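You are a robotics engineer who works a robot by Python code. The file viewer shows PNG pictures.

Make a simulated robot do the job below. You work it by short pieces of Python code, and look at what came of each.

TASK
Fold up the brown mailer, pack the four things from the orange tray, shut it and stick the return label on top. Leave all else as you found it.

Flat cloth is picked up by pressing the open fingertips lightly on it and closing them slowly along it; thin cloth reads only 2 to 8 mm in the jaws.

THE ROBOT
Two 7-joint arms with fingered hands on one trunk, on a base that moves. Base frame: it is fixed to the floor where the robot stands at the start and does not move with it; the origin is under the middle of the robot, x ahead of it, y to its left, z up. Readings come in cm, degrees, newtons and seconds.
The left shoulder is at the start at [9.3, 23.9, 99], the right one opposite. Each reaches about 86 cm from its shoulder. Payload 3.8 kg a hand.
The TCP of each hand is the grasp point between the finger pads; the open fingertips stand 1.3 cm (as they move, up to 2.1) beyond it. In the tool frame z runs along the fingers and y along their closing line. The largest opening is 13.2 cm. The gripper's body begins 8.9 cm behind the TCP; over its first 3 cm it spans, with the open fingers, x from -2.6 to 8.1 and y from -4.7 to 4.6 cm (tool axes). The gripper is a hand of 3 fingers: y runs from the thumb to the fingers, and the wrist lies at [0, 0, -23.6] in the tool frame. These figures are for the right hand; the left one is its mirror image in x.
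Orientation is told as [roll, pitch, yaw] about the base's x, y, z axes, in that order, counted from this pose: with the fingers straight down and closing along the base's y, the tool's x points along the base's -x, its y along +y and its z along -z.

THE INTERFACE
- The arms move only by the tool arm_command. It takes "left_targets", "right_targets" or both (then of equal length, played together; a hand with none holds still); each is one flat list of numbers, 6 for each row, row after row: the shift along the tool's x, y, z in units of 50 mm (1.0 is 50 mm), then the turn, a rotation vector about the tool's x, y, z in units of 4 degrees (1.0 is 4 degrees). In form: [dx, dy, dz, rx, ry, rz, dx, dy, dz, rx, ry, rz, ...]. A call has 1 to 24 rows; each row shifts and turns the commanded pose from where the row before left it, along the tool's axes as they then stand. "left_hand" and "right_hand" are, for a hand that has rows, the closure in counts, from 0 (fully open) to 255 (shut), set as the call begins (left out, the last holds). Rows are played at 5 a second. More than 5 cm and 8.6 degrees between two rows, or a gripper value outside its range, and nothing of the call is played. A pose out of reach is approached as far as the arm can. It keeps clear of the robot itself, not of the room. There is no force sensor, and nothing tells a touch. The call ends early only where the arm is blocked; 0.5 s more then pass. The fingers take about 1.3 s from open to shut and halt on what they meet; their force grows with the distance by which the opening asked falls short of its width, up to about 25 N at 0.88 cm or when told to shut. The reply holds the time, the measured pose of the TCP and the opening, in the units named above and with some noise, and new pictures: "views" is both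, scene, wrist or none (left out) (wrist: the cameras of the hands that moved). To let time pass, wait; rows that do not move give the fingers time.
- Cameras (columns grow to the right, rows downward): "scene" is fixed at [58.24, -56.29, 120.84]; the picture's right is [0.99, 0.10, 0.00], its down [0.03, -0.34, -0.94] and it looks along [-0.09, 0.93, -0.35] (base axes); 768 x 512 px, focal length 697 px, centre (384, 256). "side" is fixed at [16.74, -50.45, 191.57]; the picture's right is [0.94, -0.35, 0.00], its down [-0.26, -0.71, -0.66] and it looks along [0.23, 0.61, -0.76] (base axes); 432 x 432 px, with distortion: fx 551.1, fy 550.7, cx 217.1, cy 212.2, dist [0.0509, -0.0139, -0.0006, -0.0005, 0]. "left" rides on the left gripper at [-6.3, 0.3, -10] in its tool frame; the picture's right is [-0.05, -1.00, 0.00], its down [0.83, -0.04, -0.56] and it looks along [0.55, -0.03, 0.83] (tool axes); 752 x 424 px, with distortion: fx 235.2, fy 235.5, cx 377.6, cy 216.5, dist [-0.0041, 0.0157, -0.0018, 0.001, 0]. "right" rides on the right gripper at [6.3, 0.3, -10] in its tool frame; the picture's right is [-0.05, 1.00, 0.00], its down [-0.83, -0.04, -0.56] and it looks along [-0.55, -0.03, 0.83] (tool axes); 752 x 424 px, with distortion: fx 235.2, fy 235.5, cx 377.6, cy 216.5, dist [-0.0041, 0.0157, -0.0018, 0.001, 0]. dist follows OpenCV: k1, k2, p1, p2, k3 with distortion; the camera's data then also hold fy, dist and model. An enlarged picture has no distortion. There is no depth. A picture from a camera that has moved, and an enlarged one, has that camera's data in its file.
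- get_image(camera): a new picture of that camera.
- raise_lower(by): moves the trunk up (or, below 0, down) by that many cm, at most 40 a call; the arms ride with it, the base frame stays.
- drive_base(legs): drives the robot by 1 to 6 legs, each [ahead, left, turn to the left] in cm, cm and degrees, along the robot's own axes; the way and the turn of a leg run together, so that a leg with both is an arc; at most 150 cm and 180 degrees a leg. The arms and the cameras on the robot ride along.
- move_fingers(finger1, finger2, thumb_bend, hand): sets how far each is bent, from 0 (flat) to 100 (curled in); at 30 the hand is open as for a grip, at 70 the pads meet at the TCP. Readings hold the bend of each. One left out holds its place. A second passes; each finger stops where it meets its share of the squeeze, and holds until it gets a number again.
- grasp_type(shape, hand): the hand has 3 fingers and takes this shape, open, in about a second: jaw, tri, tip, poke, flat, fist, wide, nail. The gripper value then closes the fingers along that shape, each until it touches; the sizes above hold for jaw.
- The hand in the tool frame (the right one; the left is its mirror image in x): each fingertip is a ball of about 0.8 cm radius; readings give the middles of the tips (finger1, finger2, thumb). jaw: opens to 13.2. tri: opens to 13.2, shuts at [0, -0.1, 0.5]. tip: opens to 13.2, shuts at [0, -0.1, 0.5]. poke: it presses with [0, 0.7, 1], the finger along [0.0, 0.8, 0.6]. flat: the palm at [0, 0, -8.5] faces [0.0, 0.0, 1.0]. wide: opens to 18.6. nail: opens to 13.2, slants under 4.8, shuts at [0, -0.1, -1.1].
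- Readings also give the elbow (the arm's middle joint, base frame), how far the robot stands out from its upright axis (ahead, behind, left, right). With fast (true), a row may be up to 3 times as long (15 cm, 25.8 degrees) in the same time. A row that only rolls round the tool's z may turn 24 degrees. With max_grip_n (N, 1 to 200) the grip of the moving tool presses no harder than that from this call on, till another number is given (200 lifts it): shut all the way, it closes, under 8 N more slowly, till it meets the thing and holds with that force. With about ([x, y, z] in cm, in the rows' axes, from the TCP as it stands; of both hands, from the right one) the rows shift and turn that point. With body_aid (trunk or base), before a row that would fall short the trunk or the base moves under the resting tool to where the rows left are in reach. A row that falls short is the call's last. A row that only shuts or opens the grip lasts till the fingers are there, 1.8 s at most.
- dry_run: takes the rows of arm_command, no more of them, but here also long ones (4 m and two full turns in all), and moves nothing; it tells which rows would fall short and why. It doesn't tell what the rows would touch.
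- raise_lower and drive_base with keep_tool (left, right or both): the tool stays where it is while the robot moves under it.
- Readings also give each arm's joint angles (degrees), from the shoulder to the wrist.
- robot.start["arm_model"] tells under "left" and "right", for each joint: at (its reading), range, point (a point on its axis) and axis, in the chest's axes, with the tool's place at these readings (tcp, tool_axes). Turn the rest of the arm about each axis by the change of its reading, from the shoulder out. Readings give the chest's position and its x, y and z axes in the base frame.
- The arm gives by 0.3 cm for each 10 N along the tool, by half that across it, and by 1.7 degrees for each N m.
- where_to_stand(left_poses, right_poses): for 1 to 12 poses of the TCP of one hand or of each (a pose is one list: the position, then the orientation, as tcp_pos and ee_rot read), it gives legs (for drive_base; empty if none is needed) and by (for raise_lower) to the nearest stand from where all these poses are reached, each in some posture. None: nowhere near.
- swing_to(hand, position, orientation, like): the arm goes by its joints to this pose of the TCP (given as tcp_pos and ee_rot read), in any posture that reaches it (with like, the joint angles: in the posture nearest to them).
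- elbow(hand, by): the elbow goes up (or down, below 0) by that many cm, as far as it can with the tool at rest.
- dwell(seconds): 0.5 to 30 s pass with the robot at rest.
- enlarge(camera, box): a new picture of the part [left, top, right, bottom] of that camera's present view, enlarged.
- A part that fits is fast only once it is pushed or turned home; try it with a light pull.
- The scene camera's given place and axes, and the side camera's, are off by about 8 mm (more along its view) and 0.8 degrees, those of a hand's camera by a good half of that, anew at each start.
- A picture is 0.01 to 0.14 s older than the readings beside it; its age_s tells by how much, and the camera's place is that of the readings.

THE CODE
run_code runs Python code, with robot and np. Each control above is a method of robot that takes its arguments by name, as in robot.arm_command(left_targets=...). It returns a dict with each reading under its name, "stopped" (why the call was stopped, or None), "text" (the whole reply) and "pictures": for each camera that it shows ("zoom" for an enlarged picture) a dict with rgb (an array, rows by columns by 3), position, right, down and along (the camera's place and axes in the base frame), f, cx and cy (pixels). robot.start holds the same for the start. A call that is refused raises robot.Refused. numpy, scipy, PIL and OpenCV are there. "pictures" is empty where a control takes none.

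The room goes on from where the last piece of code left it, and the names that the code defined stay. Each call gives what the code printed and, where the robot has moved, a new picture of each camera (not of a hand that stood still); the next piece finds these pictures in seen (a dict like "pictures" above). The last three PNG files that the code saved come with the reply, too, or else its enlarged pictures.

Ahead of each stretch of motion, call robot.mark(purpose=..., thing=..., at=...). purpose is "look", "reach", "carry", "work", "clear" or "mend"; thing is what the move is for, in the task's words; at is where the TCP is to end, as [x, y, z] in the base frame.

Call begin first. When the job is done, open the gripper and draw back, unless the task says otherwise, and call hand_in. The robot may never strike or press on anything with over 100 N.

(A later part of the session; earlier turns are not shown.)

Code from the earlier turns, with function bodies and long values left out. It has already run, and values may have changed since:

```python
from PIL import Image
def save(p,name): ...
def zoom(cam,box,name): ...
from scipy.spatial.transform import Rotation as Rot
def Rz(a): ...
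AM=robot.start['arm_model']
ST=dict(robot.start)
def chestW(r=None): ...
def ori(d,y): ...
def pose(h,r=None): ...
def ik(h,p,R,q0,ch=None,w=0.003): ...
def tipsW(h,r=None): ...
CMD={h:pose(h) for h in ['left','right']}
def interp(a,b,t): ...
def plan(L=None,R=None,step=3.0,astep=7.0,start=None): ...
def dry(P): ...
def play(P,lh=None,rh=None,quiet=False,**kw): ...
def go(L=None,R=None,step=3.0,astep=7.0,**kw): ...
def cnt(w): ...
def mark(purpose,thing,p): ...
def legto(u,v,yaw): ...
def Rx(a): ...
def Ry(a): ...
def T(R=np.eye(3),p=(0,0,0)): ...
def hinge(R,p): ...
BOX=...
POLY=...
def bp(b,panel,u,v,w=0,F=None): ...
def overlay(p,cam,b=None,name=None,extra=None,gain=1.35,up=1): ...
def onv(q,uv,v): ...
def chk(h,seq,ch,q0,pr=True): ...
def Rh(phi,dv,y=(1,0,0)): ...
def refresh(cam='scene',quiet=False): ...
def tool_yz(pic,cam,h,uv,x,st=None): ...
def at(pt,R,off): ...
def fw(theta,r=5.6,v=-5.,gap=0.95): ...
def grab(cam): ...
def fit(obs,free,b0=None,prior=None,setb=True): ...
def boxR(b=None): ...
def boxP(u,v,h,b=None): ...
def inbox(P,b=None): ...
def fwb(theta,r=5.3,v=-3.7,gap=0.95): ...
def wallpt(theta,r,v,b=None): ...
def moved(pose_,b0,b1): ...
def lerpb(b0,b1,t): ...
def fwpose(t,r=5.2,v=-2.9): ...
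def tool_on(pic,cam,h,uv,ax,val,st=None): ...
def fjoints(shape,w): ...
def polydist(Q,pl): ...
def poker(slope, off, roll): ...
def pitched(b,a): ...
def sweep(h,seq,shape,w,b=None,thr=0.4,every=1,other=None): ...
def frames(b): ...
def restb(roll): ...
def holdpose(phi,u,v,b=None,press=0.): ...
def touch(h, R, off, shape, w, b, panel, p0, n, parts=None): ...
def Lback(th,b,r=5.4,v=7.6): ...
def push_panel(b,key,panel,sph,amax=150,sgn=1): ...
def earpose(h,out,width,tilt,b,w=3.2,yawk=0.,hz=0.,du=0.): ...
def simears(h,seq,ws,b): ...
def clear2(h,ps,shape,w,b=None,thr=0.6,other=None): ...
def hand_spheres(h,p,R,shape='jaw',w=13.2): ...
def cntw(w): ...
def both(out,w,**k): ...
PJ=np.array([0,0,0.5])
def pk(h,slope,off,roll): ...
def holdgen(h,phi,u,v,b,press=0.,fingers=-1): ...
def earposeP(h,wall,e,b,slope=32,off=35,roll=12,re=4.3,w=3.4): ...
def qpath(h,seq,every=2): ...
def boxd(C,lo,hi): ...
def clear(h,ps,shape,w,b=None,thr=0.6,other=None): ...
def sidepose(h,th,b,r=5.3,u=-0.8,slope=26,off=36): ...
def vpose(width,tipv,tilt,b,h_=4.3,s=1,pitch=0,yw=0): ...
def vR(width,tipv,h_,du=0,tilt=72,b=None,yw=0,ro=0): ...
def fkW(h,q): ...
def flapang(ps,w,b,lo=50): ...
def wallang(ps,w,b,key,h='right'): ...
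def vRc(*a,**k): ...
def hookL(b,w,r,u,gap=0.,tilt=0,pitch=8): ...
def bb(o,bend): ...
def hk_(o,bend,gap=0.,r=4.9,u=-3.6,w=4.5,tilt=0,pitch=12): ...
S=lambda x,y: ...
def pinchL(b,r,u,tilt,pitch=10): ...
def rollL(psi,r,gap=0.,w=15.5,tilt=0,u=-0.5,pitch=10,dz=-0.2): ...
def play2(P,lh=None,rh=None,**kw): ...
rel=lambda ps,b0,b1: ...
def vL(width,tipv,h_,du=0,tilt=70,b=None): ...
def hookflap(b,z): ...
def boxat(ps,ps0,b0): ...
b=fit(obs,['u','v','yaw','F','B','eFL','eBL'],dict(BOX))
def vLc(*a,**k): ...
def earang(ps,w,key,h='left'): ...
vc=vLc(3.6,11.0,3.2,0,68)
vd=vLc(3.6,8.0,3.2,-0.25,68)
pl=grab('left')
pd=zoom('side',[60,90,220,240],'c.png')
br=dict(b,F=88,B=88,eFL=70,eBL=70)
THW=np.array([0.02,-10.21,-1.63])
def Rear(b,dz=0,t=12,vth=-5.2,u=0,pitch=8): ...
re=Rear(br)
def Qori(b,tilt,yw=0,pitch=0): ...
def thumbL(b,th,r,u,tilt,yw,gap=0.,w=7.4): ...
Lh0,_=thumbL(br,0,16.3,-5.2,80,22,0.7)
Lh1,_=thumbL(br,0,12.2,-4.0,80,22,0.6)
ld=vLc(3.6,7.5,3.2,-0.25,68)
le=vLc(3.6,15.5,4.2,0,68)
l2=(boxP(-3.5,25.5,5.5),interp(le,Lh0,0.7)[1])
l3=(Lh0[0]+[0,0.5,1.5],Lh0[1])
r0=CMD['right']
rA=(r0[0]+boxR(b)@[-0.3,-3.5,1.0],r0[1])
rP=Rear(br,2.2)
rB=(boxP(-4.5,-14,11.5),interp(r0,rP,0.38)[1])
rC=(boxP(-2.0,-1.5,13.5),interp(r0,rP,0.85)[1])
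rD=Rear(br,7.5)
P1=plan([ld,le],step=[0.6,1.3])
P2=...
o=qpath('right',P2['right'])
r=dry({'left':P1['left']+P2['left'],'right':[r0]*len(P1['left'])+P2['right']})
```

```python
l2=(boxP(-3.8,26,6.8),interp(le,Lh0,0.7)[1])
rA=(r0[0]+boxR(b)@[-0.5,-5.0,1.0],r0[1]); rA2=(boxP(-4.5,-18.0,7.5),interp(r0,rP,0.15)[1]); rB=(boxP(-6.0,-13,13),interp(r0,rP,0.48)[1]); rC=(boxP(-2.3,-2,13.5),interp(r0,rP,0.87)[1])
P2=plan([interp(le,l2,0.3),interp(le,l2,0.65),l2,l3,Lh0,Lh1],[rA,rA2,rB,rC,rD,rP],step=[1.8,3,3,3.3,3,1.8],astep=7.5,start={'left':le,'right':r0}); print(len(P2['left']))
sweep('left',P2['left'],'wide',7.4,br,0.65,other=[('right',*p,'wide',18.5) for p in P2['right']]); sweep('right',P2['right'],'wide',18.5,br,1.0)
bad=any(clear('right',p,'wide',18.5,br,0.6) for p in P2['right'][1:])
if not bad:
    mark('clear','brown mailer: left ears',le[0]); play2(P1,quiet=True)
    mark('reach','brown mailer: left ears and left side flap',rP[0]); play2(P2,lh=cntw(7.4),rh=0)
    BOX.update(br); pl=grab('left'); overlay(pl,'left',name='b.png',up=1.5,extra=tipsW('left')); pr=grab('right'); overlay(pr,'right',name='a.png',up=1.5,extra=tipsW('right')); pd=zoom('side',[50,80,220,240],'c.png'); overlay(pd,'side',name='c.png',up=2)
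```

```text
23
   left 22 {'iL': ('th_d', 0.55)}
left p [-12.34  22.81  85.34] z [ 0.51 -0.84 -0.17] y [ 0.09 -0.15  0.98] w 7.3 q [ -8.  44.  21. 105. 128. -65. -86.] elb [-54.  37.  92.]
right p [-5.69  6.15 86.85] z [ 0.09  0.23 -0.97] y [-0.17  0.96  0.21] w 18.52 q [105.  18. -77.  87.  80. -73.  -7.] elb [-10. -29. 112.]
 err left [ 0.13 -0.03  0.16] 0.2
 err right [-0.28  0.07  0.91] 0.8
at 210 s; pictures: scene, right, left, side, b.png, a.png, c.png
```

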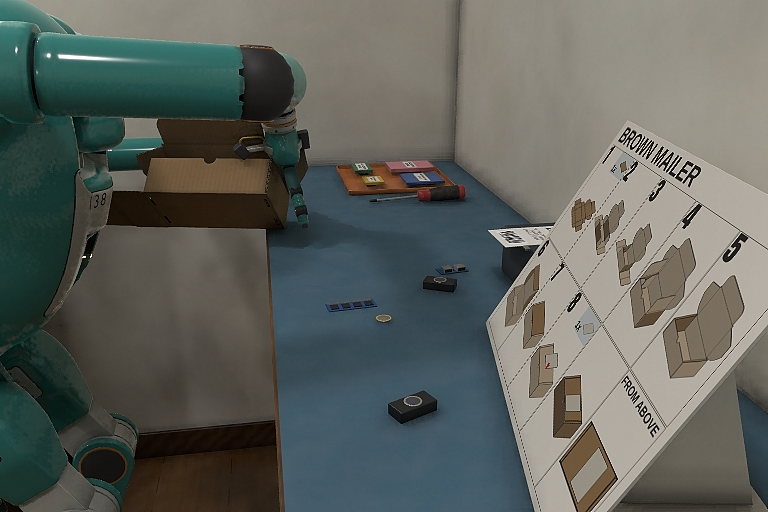

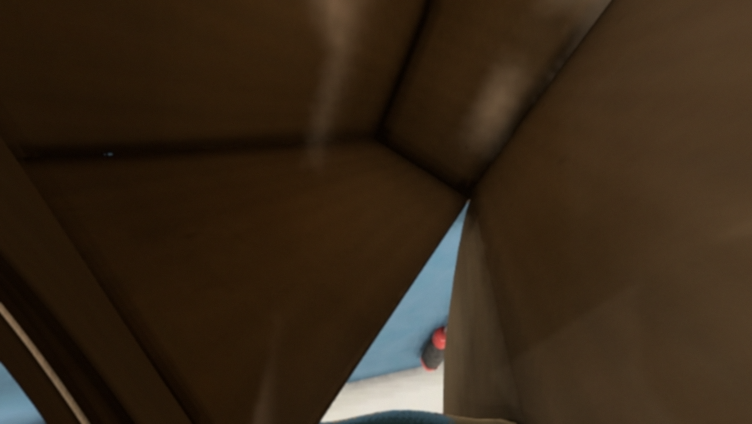

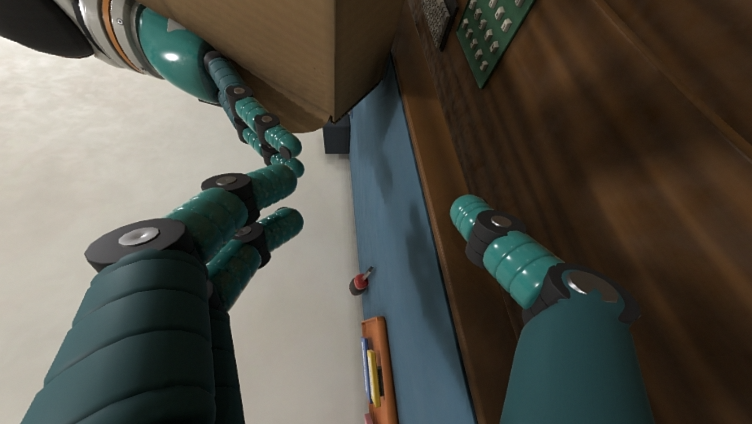

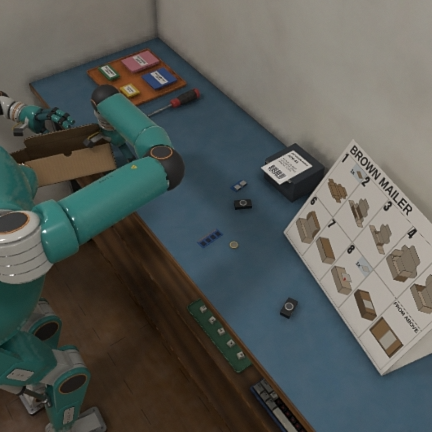

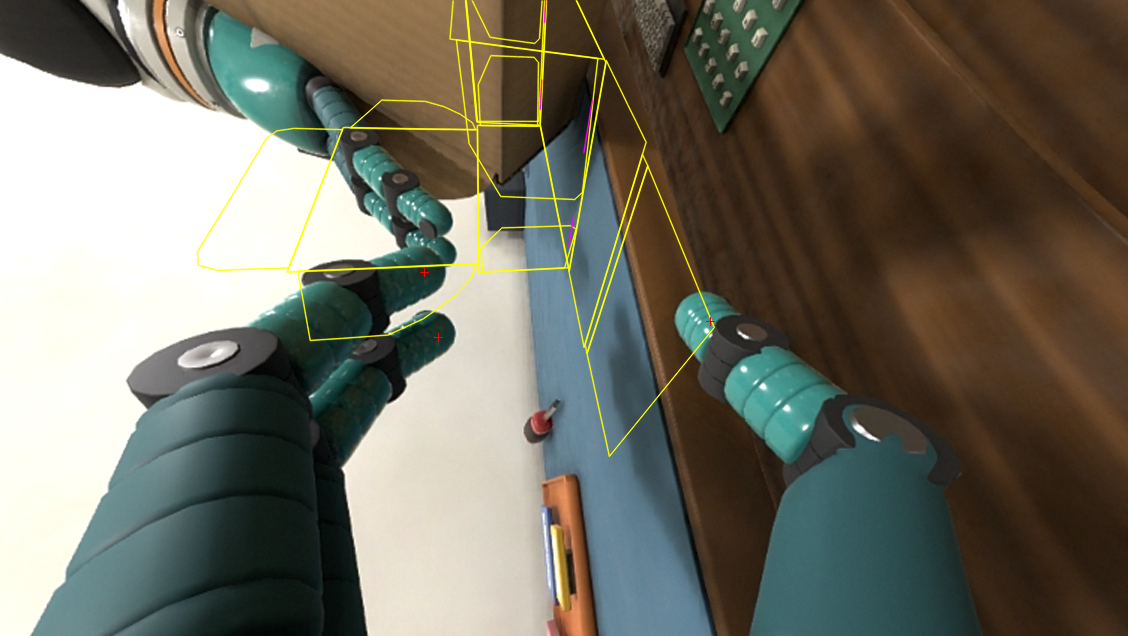

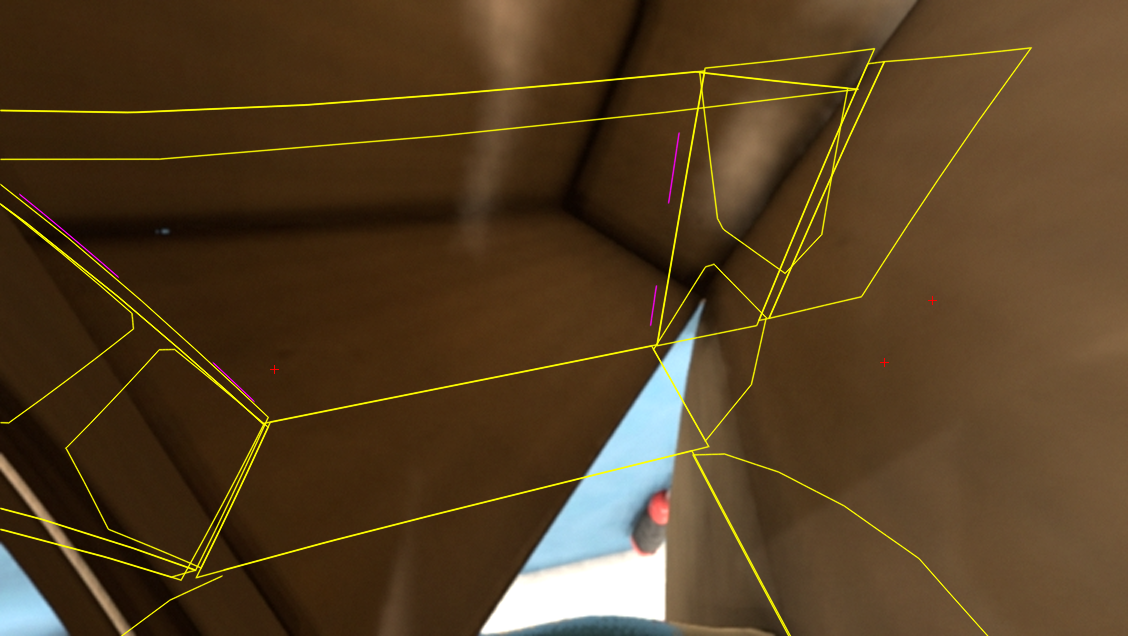

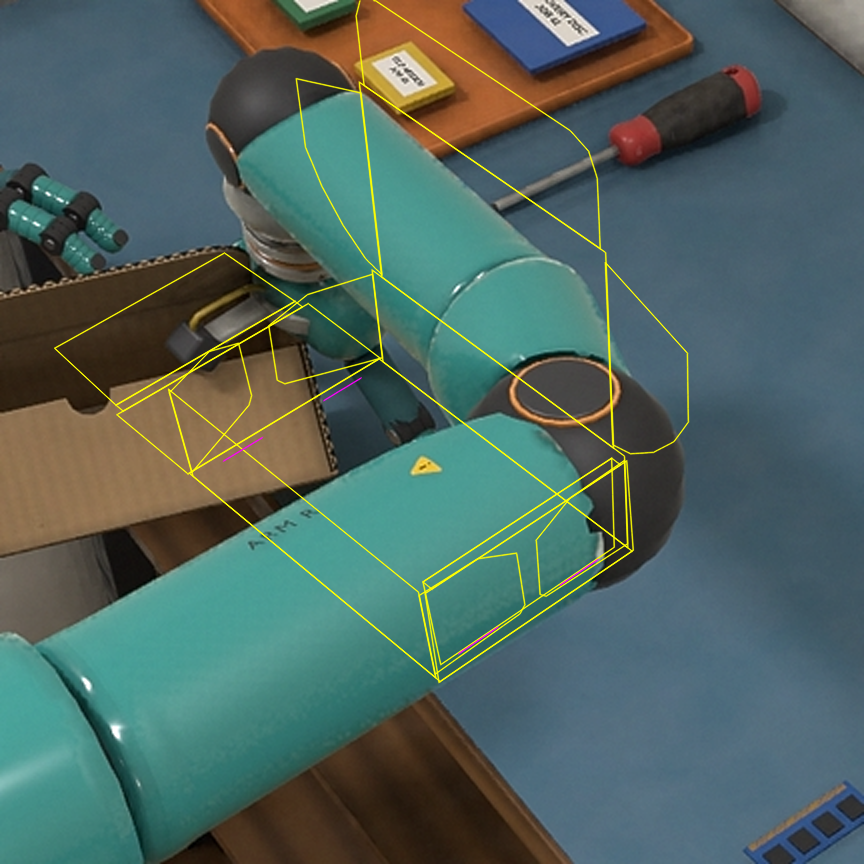

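```python
pz=zoom('scene',[90,95,330,255],'a.png'); Image.fromarray(np.clip(np.asarray(pz['rgb'])*1.7,0,255).astype(np.uint8)).save('a.png')
pd=zoom('side',[0,80,150,220],'b.png'); Image.fromarray(np.clip(np.asarray(pd['rgb'])*1.5,0,255).astype(np.uint8)).resize((864,864),Image.BICUBIC).save('b.png')
pl=grab('left'); pr=grab('right'); Image.fromarray(np.vstack([np.clip(np.asarray(pl['rgb'])*1.3,0,255).astype(np.uint8),np.clip(np.asarray(pr['rgb'])*2.2,0,255).astype(np.uint8)])).save('c.png')
print(tipsW('right'),tipsW('left'),ST['right_fingertips']); p,R=pose('right'); print('cam',p+R@[6.5,0.3,-11.2],'palm',p+R@[0,0,-11.4])
```

```text
[[-8.71 15.58 90.15]
 [-6.24 15.8  90.3 ]
 [-4.05 -4.11 86.3 ]] [[-12.75  21.1   89.62]
 [-10.67  22.34  89.55]
 [-12.6   23.19  80.72]] [[1.22, 10.29, -1.28], [-1.26, 10.12, -1.16], [-0.09, -10.26, -1.7]]
cam [-13.13   2.92  96.95] palm [-6.72  3.5  97.89]
at 210 s; pictures: a.png, b.png, c.png
```

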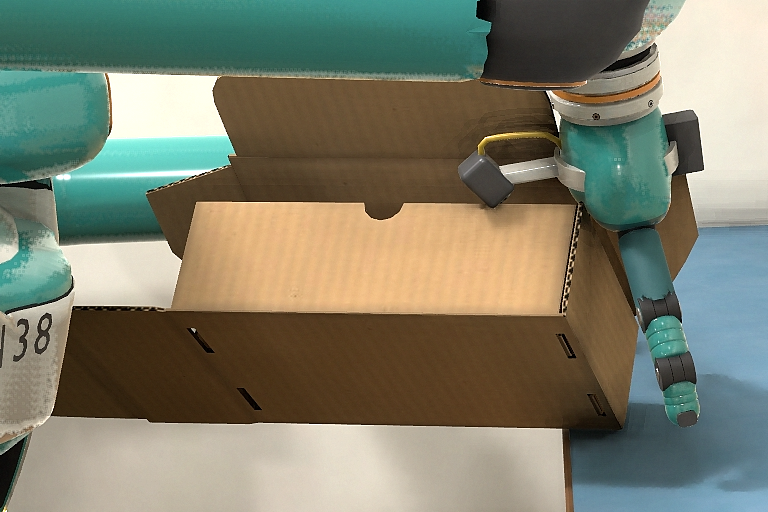

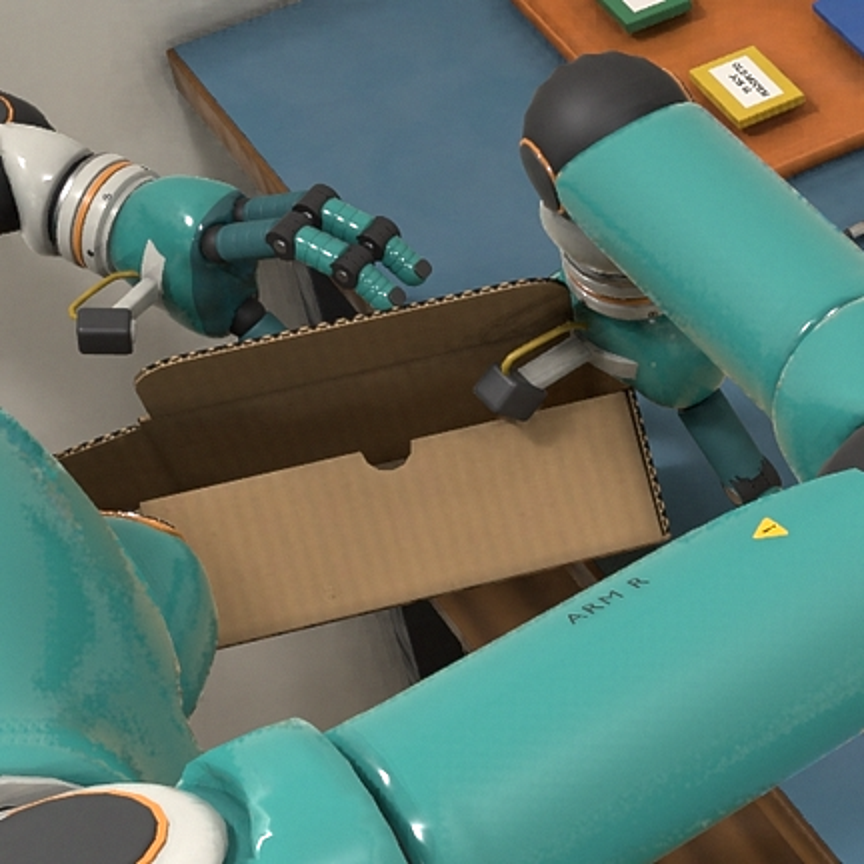

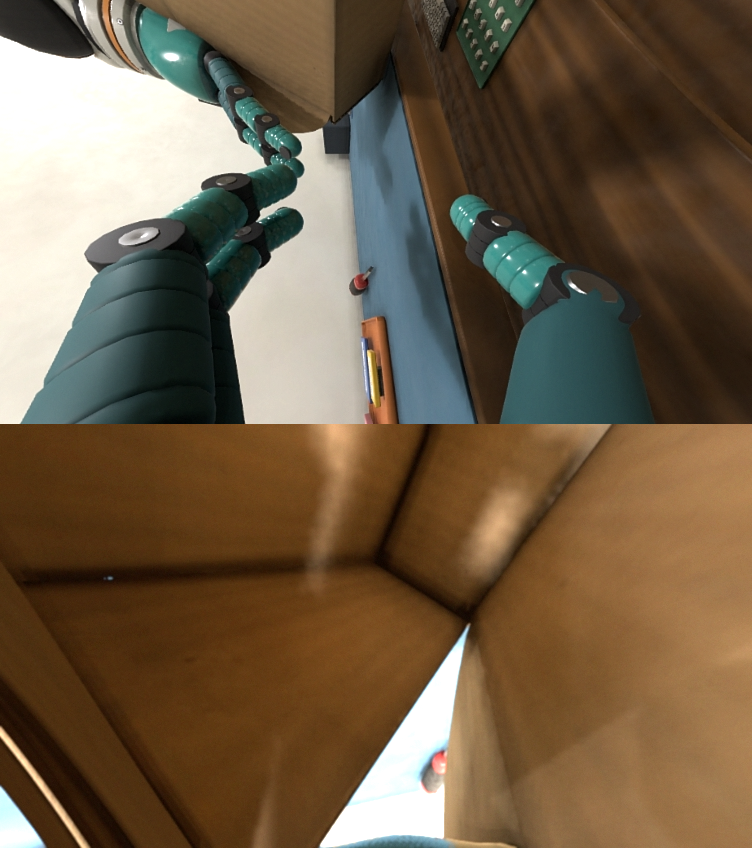

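```python
obs=[(pz,'scene','base',(-6.8,-10.9,-.14),(566,316)),(pz,'scene','base',(6.8,-10.9,-.14),(627,430)),(pz,'scene','F',(-13.35,-10.5,-.1),(577,205)),(pz,'scene','F',(-13.35,10.5,-.1),(196,201)),(pz,'scene','F',(-6.7,10.5,-.1),(171,308)),
(pz,'scene','base',(-4.87,10.15,-.14),(191,327)),(pz,'scene','base',(-2.15,10.15,-.14),(211,353)),(pz,'scene','base',(2.15,10.15,-.14),(240,388)),(pz,'scene','base',(4.87,10.15,-.14),(258,410)),
(pz,'scene','base',(-4.87,-10.15,-.14),(562,333)),(pz,'scene','base',(4.87,-10.15,-.14),(602,415)),(pz,'scene','oL',(6.78,17.55,-.14),(148,421)),(pz,'scene','lid',(26.35,9.65,0),(229,156)),(pz,'scene','dL',(23.55,15.5,0),(147,191)),(pz,'scene','tuck',(31.9,8.7,0),(215,82)),(pz,'scene','dR',(19.05,-15.5,0),(697,235)),
(pd,'side','F',(-13.35,10.5,0),S(139,500)),(pd,'side','F',(-13.35,-10.5,0),S(632,391)),(pd,'side','base',(-6.8,-10.9,0),S(668,538)),(pd,'side','tuck',(26.35,9.25,0),S(150,418)),(pd,'side','tuck',(31.9,8.7,0),S(139,375)),(pd,'side','dL',(23.55,15.5,0),S(57,455)),
(pl,'left','B',(13.4,-10.5,-.1),(333,120)),(pl,'left','B',(6.7,-10.5,-.1),(393,65))]
b=fit(obs,['u','v','z','yaw','pitch','roll','F','B','lid','tuck','oL'],dict(BOX,u=-19,v=0,z=87,yaw=90,pitch=48,roll=0,lid=60))
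overlay(pz,'scene',name='a.png',gain=1.7); overlay(pd,'side',name='b.png',up=2); overlay(pl,'left',name='c.png',up=1.5)
for k in ('base','F','B','lid','tuck','dL','iL'): print(k,[bp(b,k,*x).round(1).tolist() for x in POLY[k]])
print(clear('right',pose('right'),'wide',18.5,b,1.0)); print(clear('left',pose('left'),'wide',7.3,b,4.0)); print(chestW())
```

```text
{'u': np.float64(-19.02), 'v': np.float64(3.99), 'z': np.float64(86.7), 'yaw': np.float64(71.95), 'pitch': np.float64(45.14), 'roll': np.float64(-1.67), 'F': np.float64(90.74), 'B': np.float64(92.11), 'lid': np.float64(71.4), 'tuck': np.float64(6.59), 'oL': np.float64(1.65)} res cm [0.18 0.29 0.14 0.11 0.11 0.02 0.07 0.09 0.12 0.16 0.19 0.22 0.33 0.13 0.29 1.13 0.29 0.24 0.27 0.25 0.27 1.72 0.33 1.38]
base [[-10.1, -3.7, 91.7], [-7.2, 5.3, 82.2], [-27.9, 11.6, 81.7], [-30.9, 2.6, 91.2]]
F [[-10.4, -3.5, 91.7], [-9.1, 1.0, 96.3], [-29.2, 7.1, 95.9], [-30.5, 2.5, 91.2]]
B [[-7.5, 5.4, 82.2], [-6.3, 9.8, 87.1], [-26.4, 15.9, 86.6], [-27.6, 11.5, 81.7]]
lid [[-7.1, 10.1, 87.0], [-9.1, 4.3, 98.4], [-27.6, 9.9, 98.0], [-25.6, 15.7, 86.6]]
tuck [[-9.5, 4.4, 98.4], [-10.3, 2.1, 101.9], [-11.0, 1.5, 103.0], [-12.4, 1.6, 103.3], [-26.5, 5.9, 103.0], [-27.7, 6.6, 102.6], [-28.0, 7.4, 101.5], [-27.2, 9.8, 98.0]]
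dL [[-25.5, 15.6, 86.8], [-26.9, 15.9, 87.1], [-28.8, 15.8, 88.2], [-30.7, 15.5, 89.7], [-32.0, 14.8, 91.5], [-32.7, 12.8, 95.5], [-27.4, 10.1, 97.5]]
iL [[-37.8, 5.2, 91.0], [-35.0, 13.7, 82.0], [-41.2, 15.5, 82.2], [-43.9, 7.4, 90.8]]
{'F': ('cam', -0.46), 'lid': ('palm', -0.47), 'tuck': ('wrist', -0.2), 'eFR': ('palm', 0.47), 'dR': ('palm', -1.63), 'oR': ('palm', 0.01), 'bR': ('palm', 0.02), 'iR': ('palm', 0.62)}
{'table': ('th_tip', 1.3)}
(array([-46.97, -10.23, 113.45]), array([[ 0.95,  0.  ,  0.33],
       [ 0.  ,  1.  , -0.  ],
       [-0.33,  0.  ,  0.95]]))
at 210 s; pictures: a.png, b.png, c.png
```

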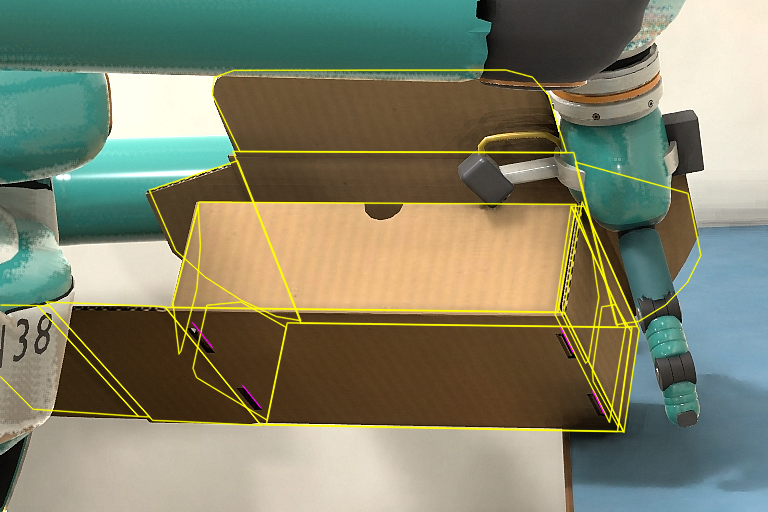

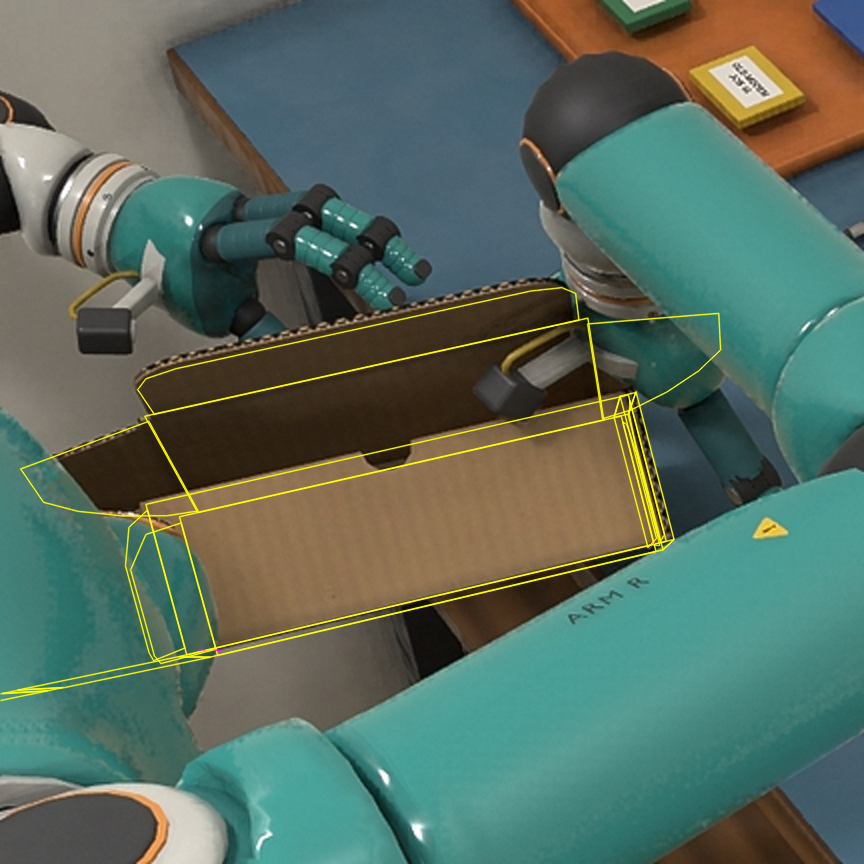

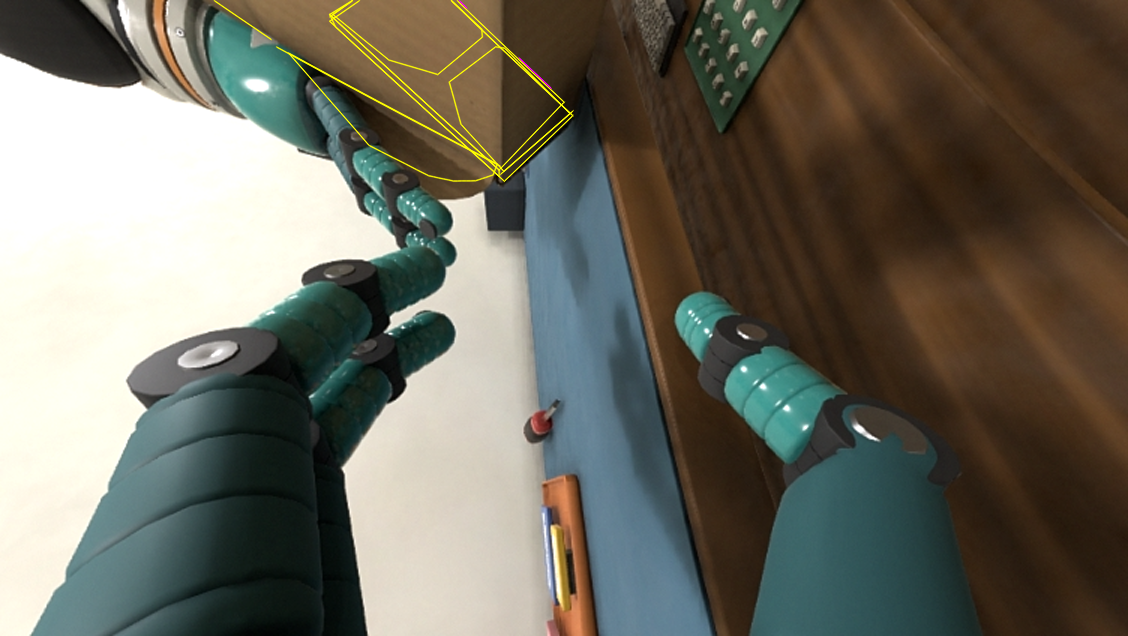

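```python
bM=dict(BOX); F=frames(bM); qL=np.array(ST['left_joint angles'])
def flapgrip(b,pan,u,v,a,mis):
    # hand in the flap's plane, a deg off the long axis toward the back edge; mis = roll toward level about the long axis
    Fp=frames(b)[pan][:3,:3]; z=-np.cos(np.radians(a))*Fp[:,1]-np.sin(np.radians(a))*Fp[:,0]
    R=Rot.from_rotvec(-np.radians(mis)*Fp[:,1]).as_matrix()@ori(z,Fp[:,2]); return at(bp(b,pan,u,v),R,PJ)
for pan,u,v in (('oL',4.4,15.0),('iL',3.7,21.5)):
  for a,mis in ((30,20),(45,25),(60,25),(60,35),(75,30)):
    ps=flapgrip(bM,pan,u,v,a,mis); out=[]
    for q0 in (qL,[-40,40,40,120,140,-80,-60],[-30,70,0,120,160,-80,-90]):
        q1,e,el=ik('left',*ps,q0); out.append((q1.round(0).tolist(),round(e,1),el.round(0).tolist()))
    print(pan,a,mis,ps[0].round(1),ps[1][:,2].round(2),{k:v for k,v in clear('left',ps,'wide',4.5,bM,0.5).items()}); print('    ',out[0],out[2])
print(AM['left']['range'])
```

```text
oL 30 20 [-32.7  11.7  83.2] [ 0.68 -0.7   0.21] {}
     ([-40.0, 12.0, 10.0, 115.0, 140.0, -74.0, -103.0], np.float64(0.0), [-72.0, 19.0, 95.0]) ([-41.0, 30.0, -3.0, 115.0, 158.0, -64.0, -121.0], np.float64(0.0), [-71.0, 28.0, 98.0])
oL 45 25 [-32.6  11.8  83.2] [ 0.47 -0.85  0.24] {}
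     ([-32.0, 20.0, 11.0, 111.0, 139.0, -82.0, -104.0], np.float64(0.0), [-68.0, 25.0, 93.0]) ([-33.0, 38.0, -3.0, 110.0, 155.0, -72.0, -121.0], np.float64(0.0), [-66.0, 33.0, 97.0])
oL 60 25 [-32.5  11.8  83.2] [ 0.22 -0.93  0.3 ] {}
     ([-22.0, 27.0, 8.0, 104.0, 140.0, -92.0, -104.0], np.float64(0.0), [-64.0, 29.0, 90.0]) ([-23.0, 43.0, -6.0, 104.0, 153.0, -82.0, -119.0], np.float64(0.0), [-61.0, 36.0, 95.0])
oL 60 35 [-32.5  11.9  83.3] [ 0.21 -0.97  0.15] {}
     ([-25.0, 30.0, 10.0, 110.0, 136.0, -87.0, -106.0], np.float64(0.0), [-64.0, 30.0, 92.0]) ([-26.0, 47.0, -2.0, 110.0, 149.0, -76.0, -120.0], np.float64(0.0), [-62.0, 37.0, 97.0])
oL 75 30 [-32.4  11.9  83.2] [-0.04 -0.97  0.25] {}
     ([-14.0, 34.0, 5.0, 102.0, 138.0, -99.0, -104.0], np.float64(0.0), [-59.0, 32.0, 90.0]) ([-14.0, 49.0, -8.0, 102.0, 149.0, -89.0, -117.0], np.float64(0.0), [-56.0, 38.0, 94.0])
iL 30 20 [-39.1  13.3  83.7] [ 0.68 -0.7   0.21] {}
     ([-47.0, 11.0, 13.0, 112.0, 143.0, -84.0, -108.0], np.float64(0.0), [-74.0, 18.0, 99.0]) ([-49.0, 30.0, -2.0, 112.0, 159.0, -74.0, -126.0], np.float64(0.0), [-73.0, 27.0, 102.0])
iL 45 25 [-38.9  13.3  83.7] [ 0.47 -0.85  0.24] {}
     ([-40.0, 20.0, 13.0, 109.0, 141.0, -91.0, -109.0], np.float64(0.0), [-72.0, 24.0, 96.0]) ([-42.0, 38.0, -1.0, 109.0, 155.0, -80.0, -126.0], np.float64(0.0), [-70.0, 32.0, 100.0])
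iL 60 25 [-38.8  13.4  83.7] [ 0.22 -0.93  0.3 ] {}
     ([-31.0, 27.0, 10.0, 105.0, 141.0, -98.0, -109.0], np.float64(0.0), [-68.0, 28.0, 94.0]) ([-32.0, 44.0, -4.0, 105.0, 153.0, -88.0, -124.0], np.float64(0.0), [-65.0, 35.0, 98.0])
iL 60 35 [-38.8  13.4  83.8] [ 0.21 -0.97  0.15] {}
     ([-34.0, 29.0, 13.0, 111.0, 137.0, -94.0, -111.0], np.float64(0.0), [-68.0, 29.0, 96.0]) ([-36.0, 46.0, 0.0, 111.0, 149.0, -82.0, -126.0], np.float64(0.0), [-66.0, 36.0, 101.0])
iL 75 30 [-38.7  13.4  83.7] [-0.04 -0.97  0.25] {}
     ([-24.0, 34.0, 7.0, 105.0, 138.0, -103.0, -109.0], np.float64(0.0), [-63.0, 32.0, 93.0]) ([-24.0, 50.0, -6.0, 105.0, 148.0, -93.0, -123.0], np.float64(0.0), [-60.0, 38.0, 97.0])
[[-66.0, 170.0], [-23.0, 147.0], [-147.0, 147.0], [2.0, 144.0], [-164.0, 164.0], [-115.0, 115.0], [-172.0, 172.0]]
at 210 s; pictures: none, as the robot has not moved
```

```python
gp=flapgrip(bM,'oL',4.0,15.2,60,25); ga=(gp[0]-gp[1][:,2]*6.5,gp[1]); l0=CMD['left']
l1=(np.array([-21.0,23.5,84.0]),interp(l0,ga,0.35)[1]); l2=(np.array([-31.0,22.0,82.0]),interp(l0,ga,0.85)[1])
P=plan([l1,l2,ga],step=[3,3,2]); print(len(P['left']),ga[0])
sweep('left',P['left'],'wide',5.5,bM,2.2,other=('right',*pose('right'),'wide',18.5)); o=qpath('left',P['left']); print(o[-1]); r=dry(P)
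if 'every row is in reach' in r['text'] and not any(set(clear('left',p,'wide',6,bM,1.2))-{'table'} for p in P['left']):
    mark('mend','brown mailer: catch it by the left flap',gp[0]); play2(P,lh=cntw(5.0))
    print(pose('right')[0]-CMD['right'][0]); pl=grab('left'); overlay(pl,'left',name='b.png',up=1.5,extra=np.vstack([tipsW('left'),gp[0]+gp[1]@PJ]))
```

```text
10 [-34.22  17.66  81.55]
left q min [ -21.   28.   14.   90.  132. -103. -105.] max [-11.  42.  23. 103. 144. -70. -90.] err 0.0 elbow z min 91.0 v ext 36.0
(array([ -21.,   28.,   14.,   94.,  142., -103., -105.]), np.float64(0.0), array([-63.,  30.,  91.]), array([-39.,  40.,  75.]))
every row is in reach
left fingertips at the last pose, as now bent (base frame): [[-0.5, 69.5, 86.3], [1.6, 70.5, 85.8], [0.3, 67.0, 77.6]]
left p [-34.17  17.64  81.93] z [ 0.22 -0.93  0.3 ] y [0.11 0.33 0.94] w 5.05 q [ -21.   29.   14.   94.  143. -102. -105.] elb [-62.  30.  91.]
right p [-5.71  6.13 86.82] z [ 0.09  0.23 -0.97] y [-0.17  0.96  0.21] w 18.52 q [105.  19. -77.  87.  80. -73.  -7.] elb [-10. -29. 112.]
 err left [ 0.05 -0.03  0.38] 0.3
[-0.29  0.05  0.88]
at 212 s; pictures: scene, left, side, b.png
```

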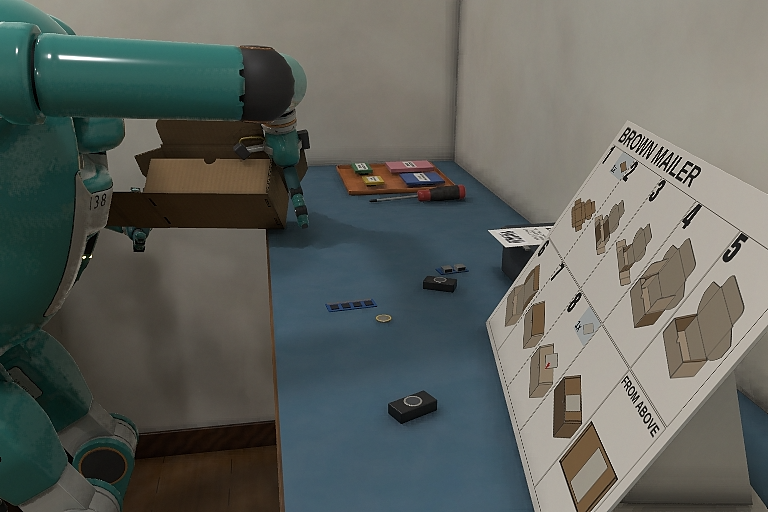

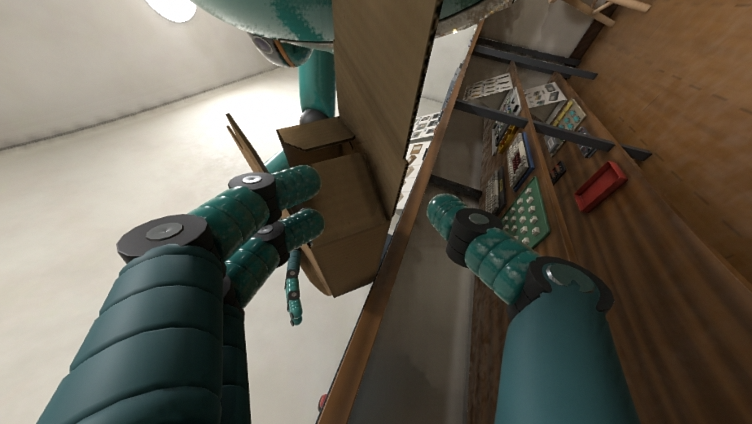

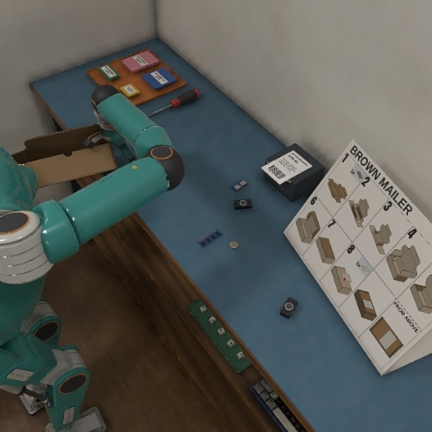

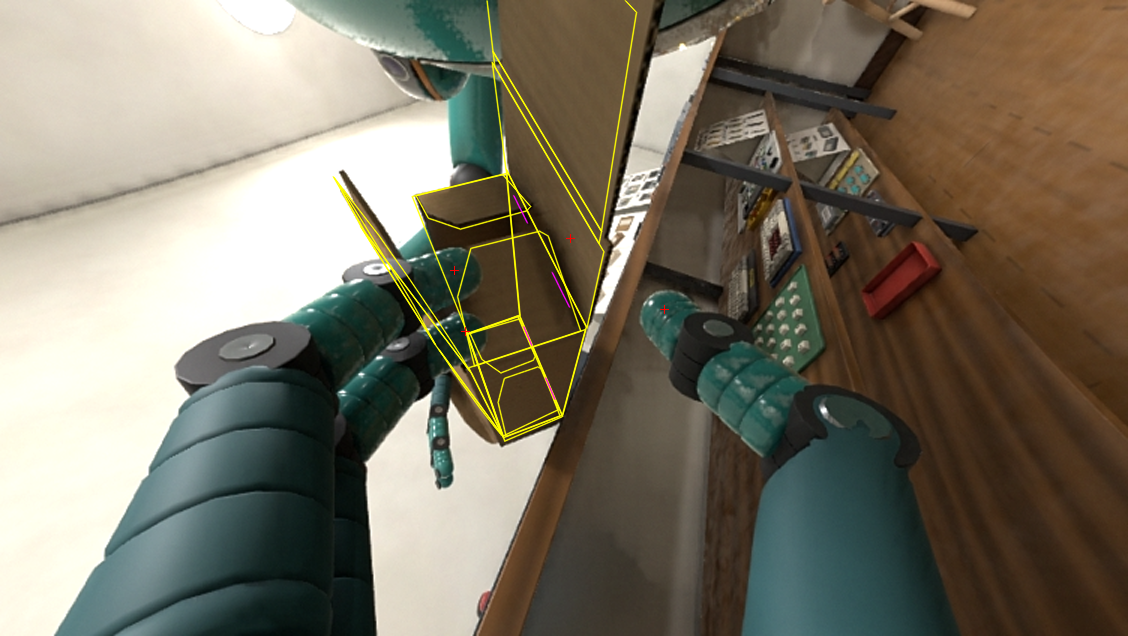

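```python
gq=(gp[0]+[0,0,-0.6],gp[1])
go([gq],step=1.4,quiet=True); go([gq],lh=cntw(1.3),quiet=True); r=go([gq],lh=255)
print(ST['left_fingertips'],pose('right')[0]-CMD['right'][0]); pl=grab('left'); overlay(pl,'left',name='b.png',up=1.5)
pz=zoom('scene',[90,95,330,255],'a.png'); overlay(pz,'scene',name='a.png',gain=1.7,extra=tipsW('left'))
```

```text
left p [-32.83  11.49  83.09] z [ 0.22 -0.93  0.3 ] y [0.11 0.33 0.94] w 0.19 q [ -22.   25.    9.  105.  139.  -93. -103.] elb [-64.  28.  90.]
right p [-5.7   6.12 86.81] z [ 0.09  0.23 -0.97] y [-0.17  0.96  0.21] w 18.54 q [105.  19. -77.  88.  80. -73.  -7.] elb [-11. -29. 112.]
 err left [-0.06 -0.15  0.2 ] 0.3
[[-1.18, 0.95, 0.5], [1.28, 0.6, 0.35], [0.11, -0.89, 0.4]] [-0.29  0.04  0.87]
at 216 s; pictures: scene, left, side, b.png, a.png
```

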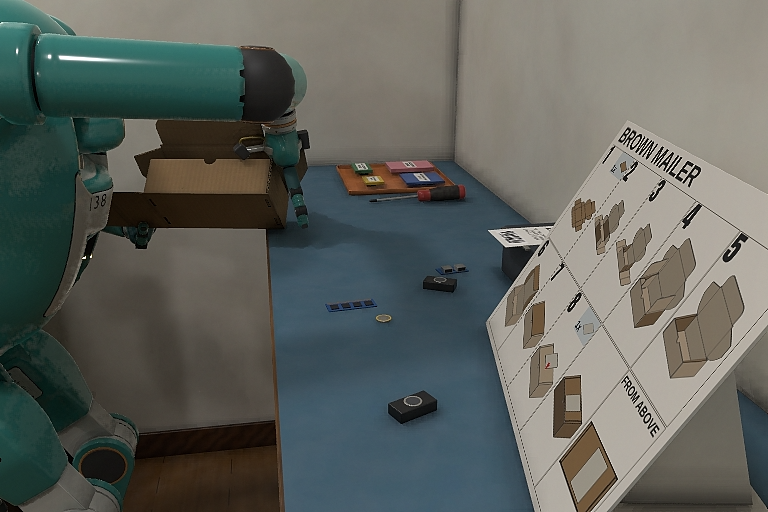

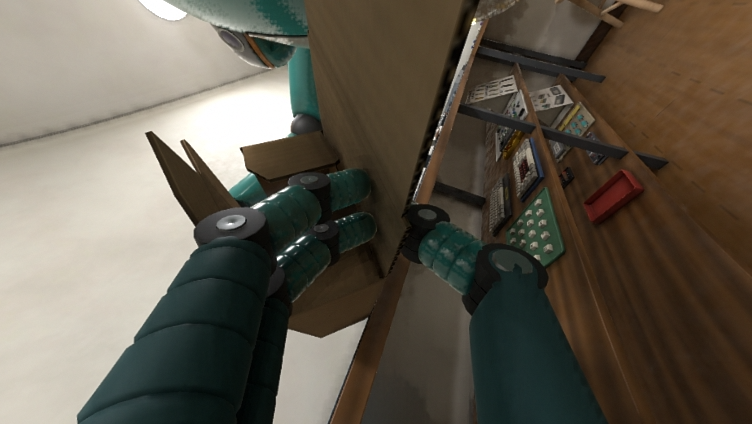

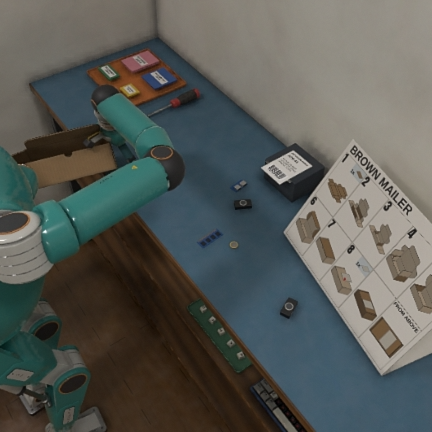

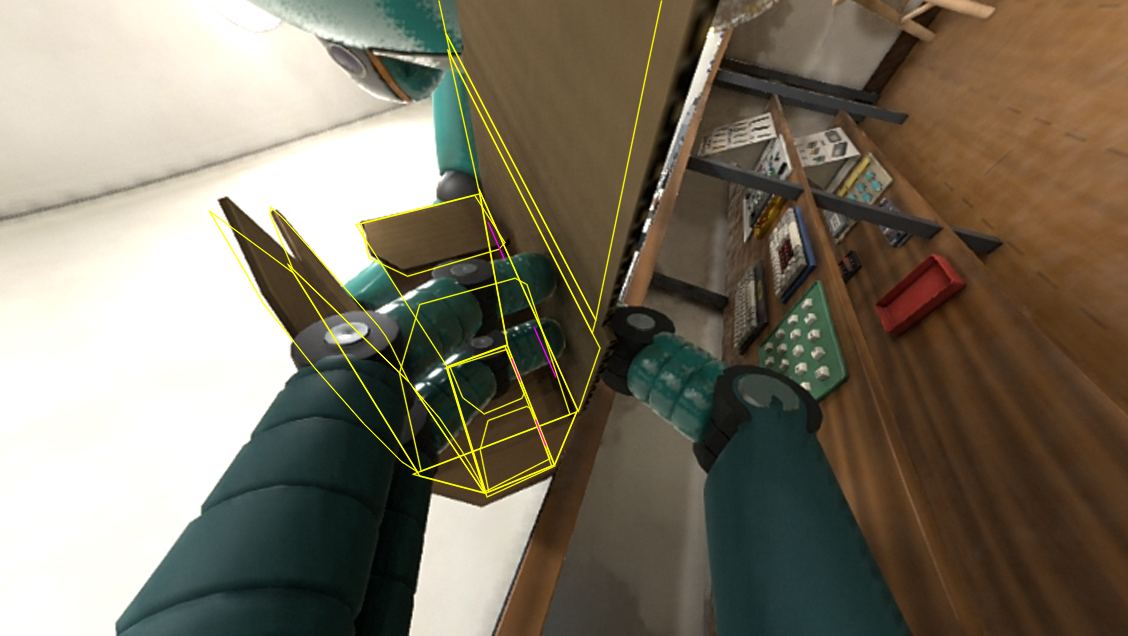

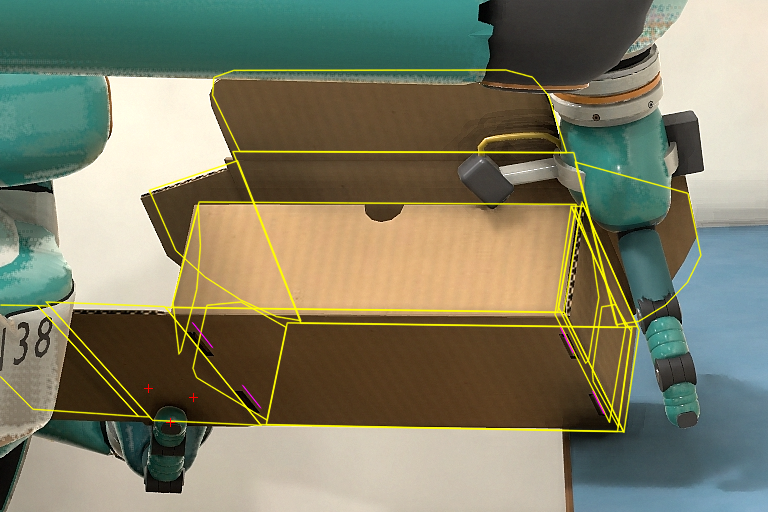

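```python
r0=CMD['right']; l0=CMD['left']; ax=frames(bM)['base'][:3,1]; pj=l0[0]+l0[1]@PJ
def Lroll(deg,d): return at(pj+np.array(d,float),Rot.from_rotvec(-np.radians(deg)*ax).as_matrix()@l0[1],PJ)
Rw=[(r0[0]+[0,0,1.3],r0[1]),(r0[0]+[2.5,0.3,3.8],r0[1]),(r0[0]+[8.5,0,7.5],r0[1]),(r0[0]+[10.5,-7,10.5],Rz(15)@r0[1]),(r0[0]+[8,-15,11],Rz(38)@r0[1])]
Lw=[Lroll(0,[0,0,0]),Lroll(2,[0.3,0.5,0]),Lroll(7,[0.8,1.2,-0.1]),Lroll(14,[1.5,1.8,-0.3]),Lroll(20,[3,2.0,-0.5])]
P=plan(Lw,Rw,step=[0.5,1.2,1.8,2.4,2.6]); print(len(P['left'])); o=qpath('right',P['right']); print(o[-1]); o=qpath('left',P['left']); print(o[-1])
for ps in P['right']: print(round(np.linalg.norm(ps[0]-23.6*ps[1][:,2]-[-43.5,-34,115]),1),end=' ')
r=dry(P)
if 'every row is in reach' in r['text']:
    mark('mend','brown mailer: free it from the right hand and level it',Lw[-1][0]); play2(P)
    pl=grab('left'); pz=zoom('scene',[90,75,390,275],'a.png'); Image.fromarray(np.clip(np.asarray(pz['rgb'])*1.6,0,255).astype(np.uint8)).save('a.png')
    pd=zoom('side',[0,70,170,230],'b.png'); Image.fromarray(np.clip(np.asarray(pd['rgb'])*1.4,0,255).astype(np.uint8)).resize((864,864),Image.BICUBIC).save('b.png'); print(ST['left_fingertips'])
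```

```text
18
right q min [105.  17. -78.  68.  80. -87. -70.] max [111.  39. -65.  87.  99. -73.  -7.] err 0.0 elbow z min 112.0 v ext 40.0
(array([105.,  39., -65.,  83.,  99., -87., -70.]), np.float64(0.0), array([-11., -40., 115.]), array([  4., -15., 120.]))
left q min [ -23.   25.    9.  104.  129.  -93. -104.] max [ -22.   31.   16.  112.  139.  -86. -103.] err 0.0 elbow z min 90.0 v ext 31.0
(array([ -22.,   31.,   16.,  112.,  129.,  -86., -103.]), np.float64(0.0), array([-63.,  31.,  92.]), array([-35.,  37.,  83.]))
50.1 50.1 50.0 50.6 51.2 51.9 52.9 54.0 55.1 56.2 55.8 55.4 55.2 55.1 54.0 53.1 52.3 51.5 every row is in reach
left fingertips at the last pose, as now bent (base frame): [[4.8, 65.2, 83.8], [6.8, 66.3, 83.4], [5.8, 65.8, 81.9]]
right fingertips at the last pose, as now bent (base frame): [[33.1, 55.9, 100.2], [34.4, 57.9, 100.4], [51.5, 47.6, 96.4]]
left p [-29.83  13.61  82.86] z [ 0.22 -0.98  0.  ] y [0.01 0.   1.  ] w 0.08 q [ -22.   31.   16.  113.  129.  -86. -102.] elb [-63.  31.  92.]
right p [ 2.35 -9.09 96.96] z [-0.06  0.24 -0.97] y [-0.72  0.66  0.2 ] w 18.54 q [105.  40. -65.  84.  99. -87. -70.] elb [-11. -41. 116.]
 err left [-0.07 -0.05  0.32] 0.2
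 err right [-0.24 -0.16  0.02] 0.2
[[-1.24, 0.78, 0.54], [1.26, 0.67, 0.53], [-0.02, -0.72, 0.25]]
at 221 s; pictures: scene, right, left, side, a.png, b.png
```

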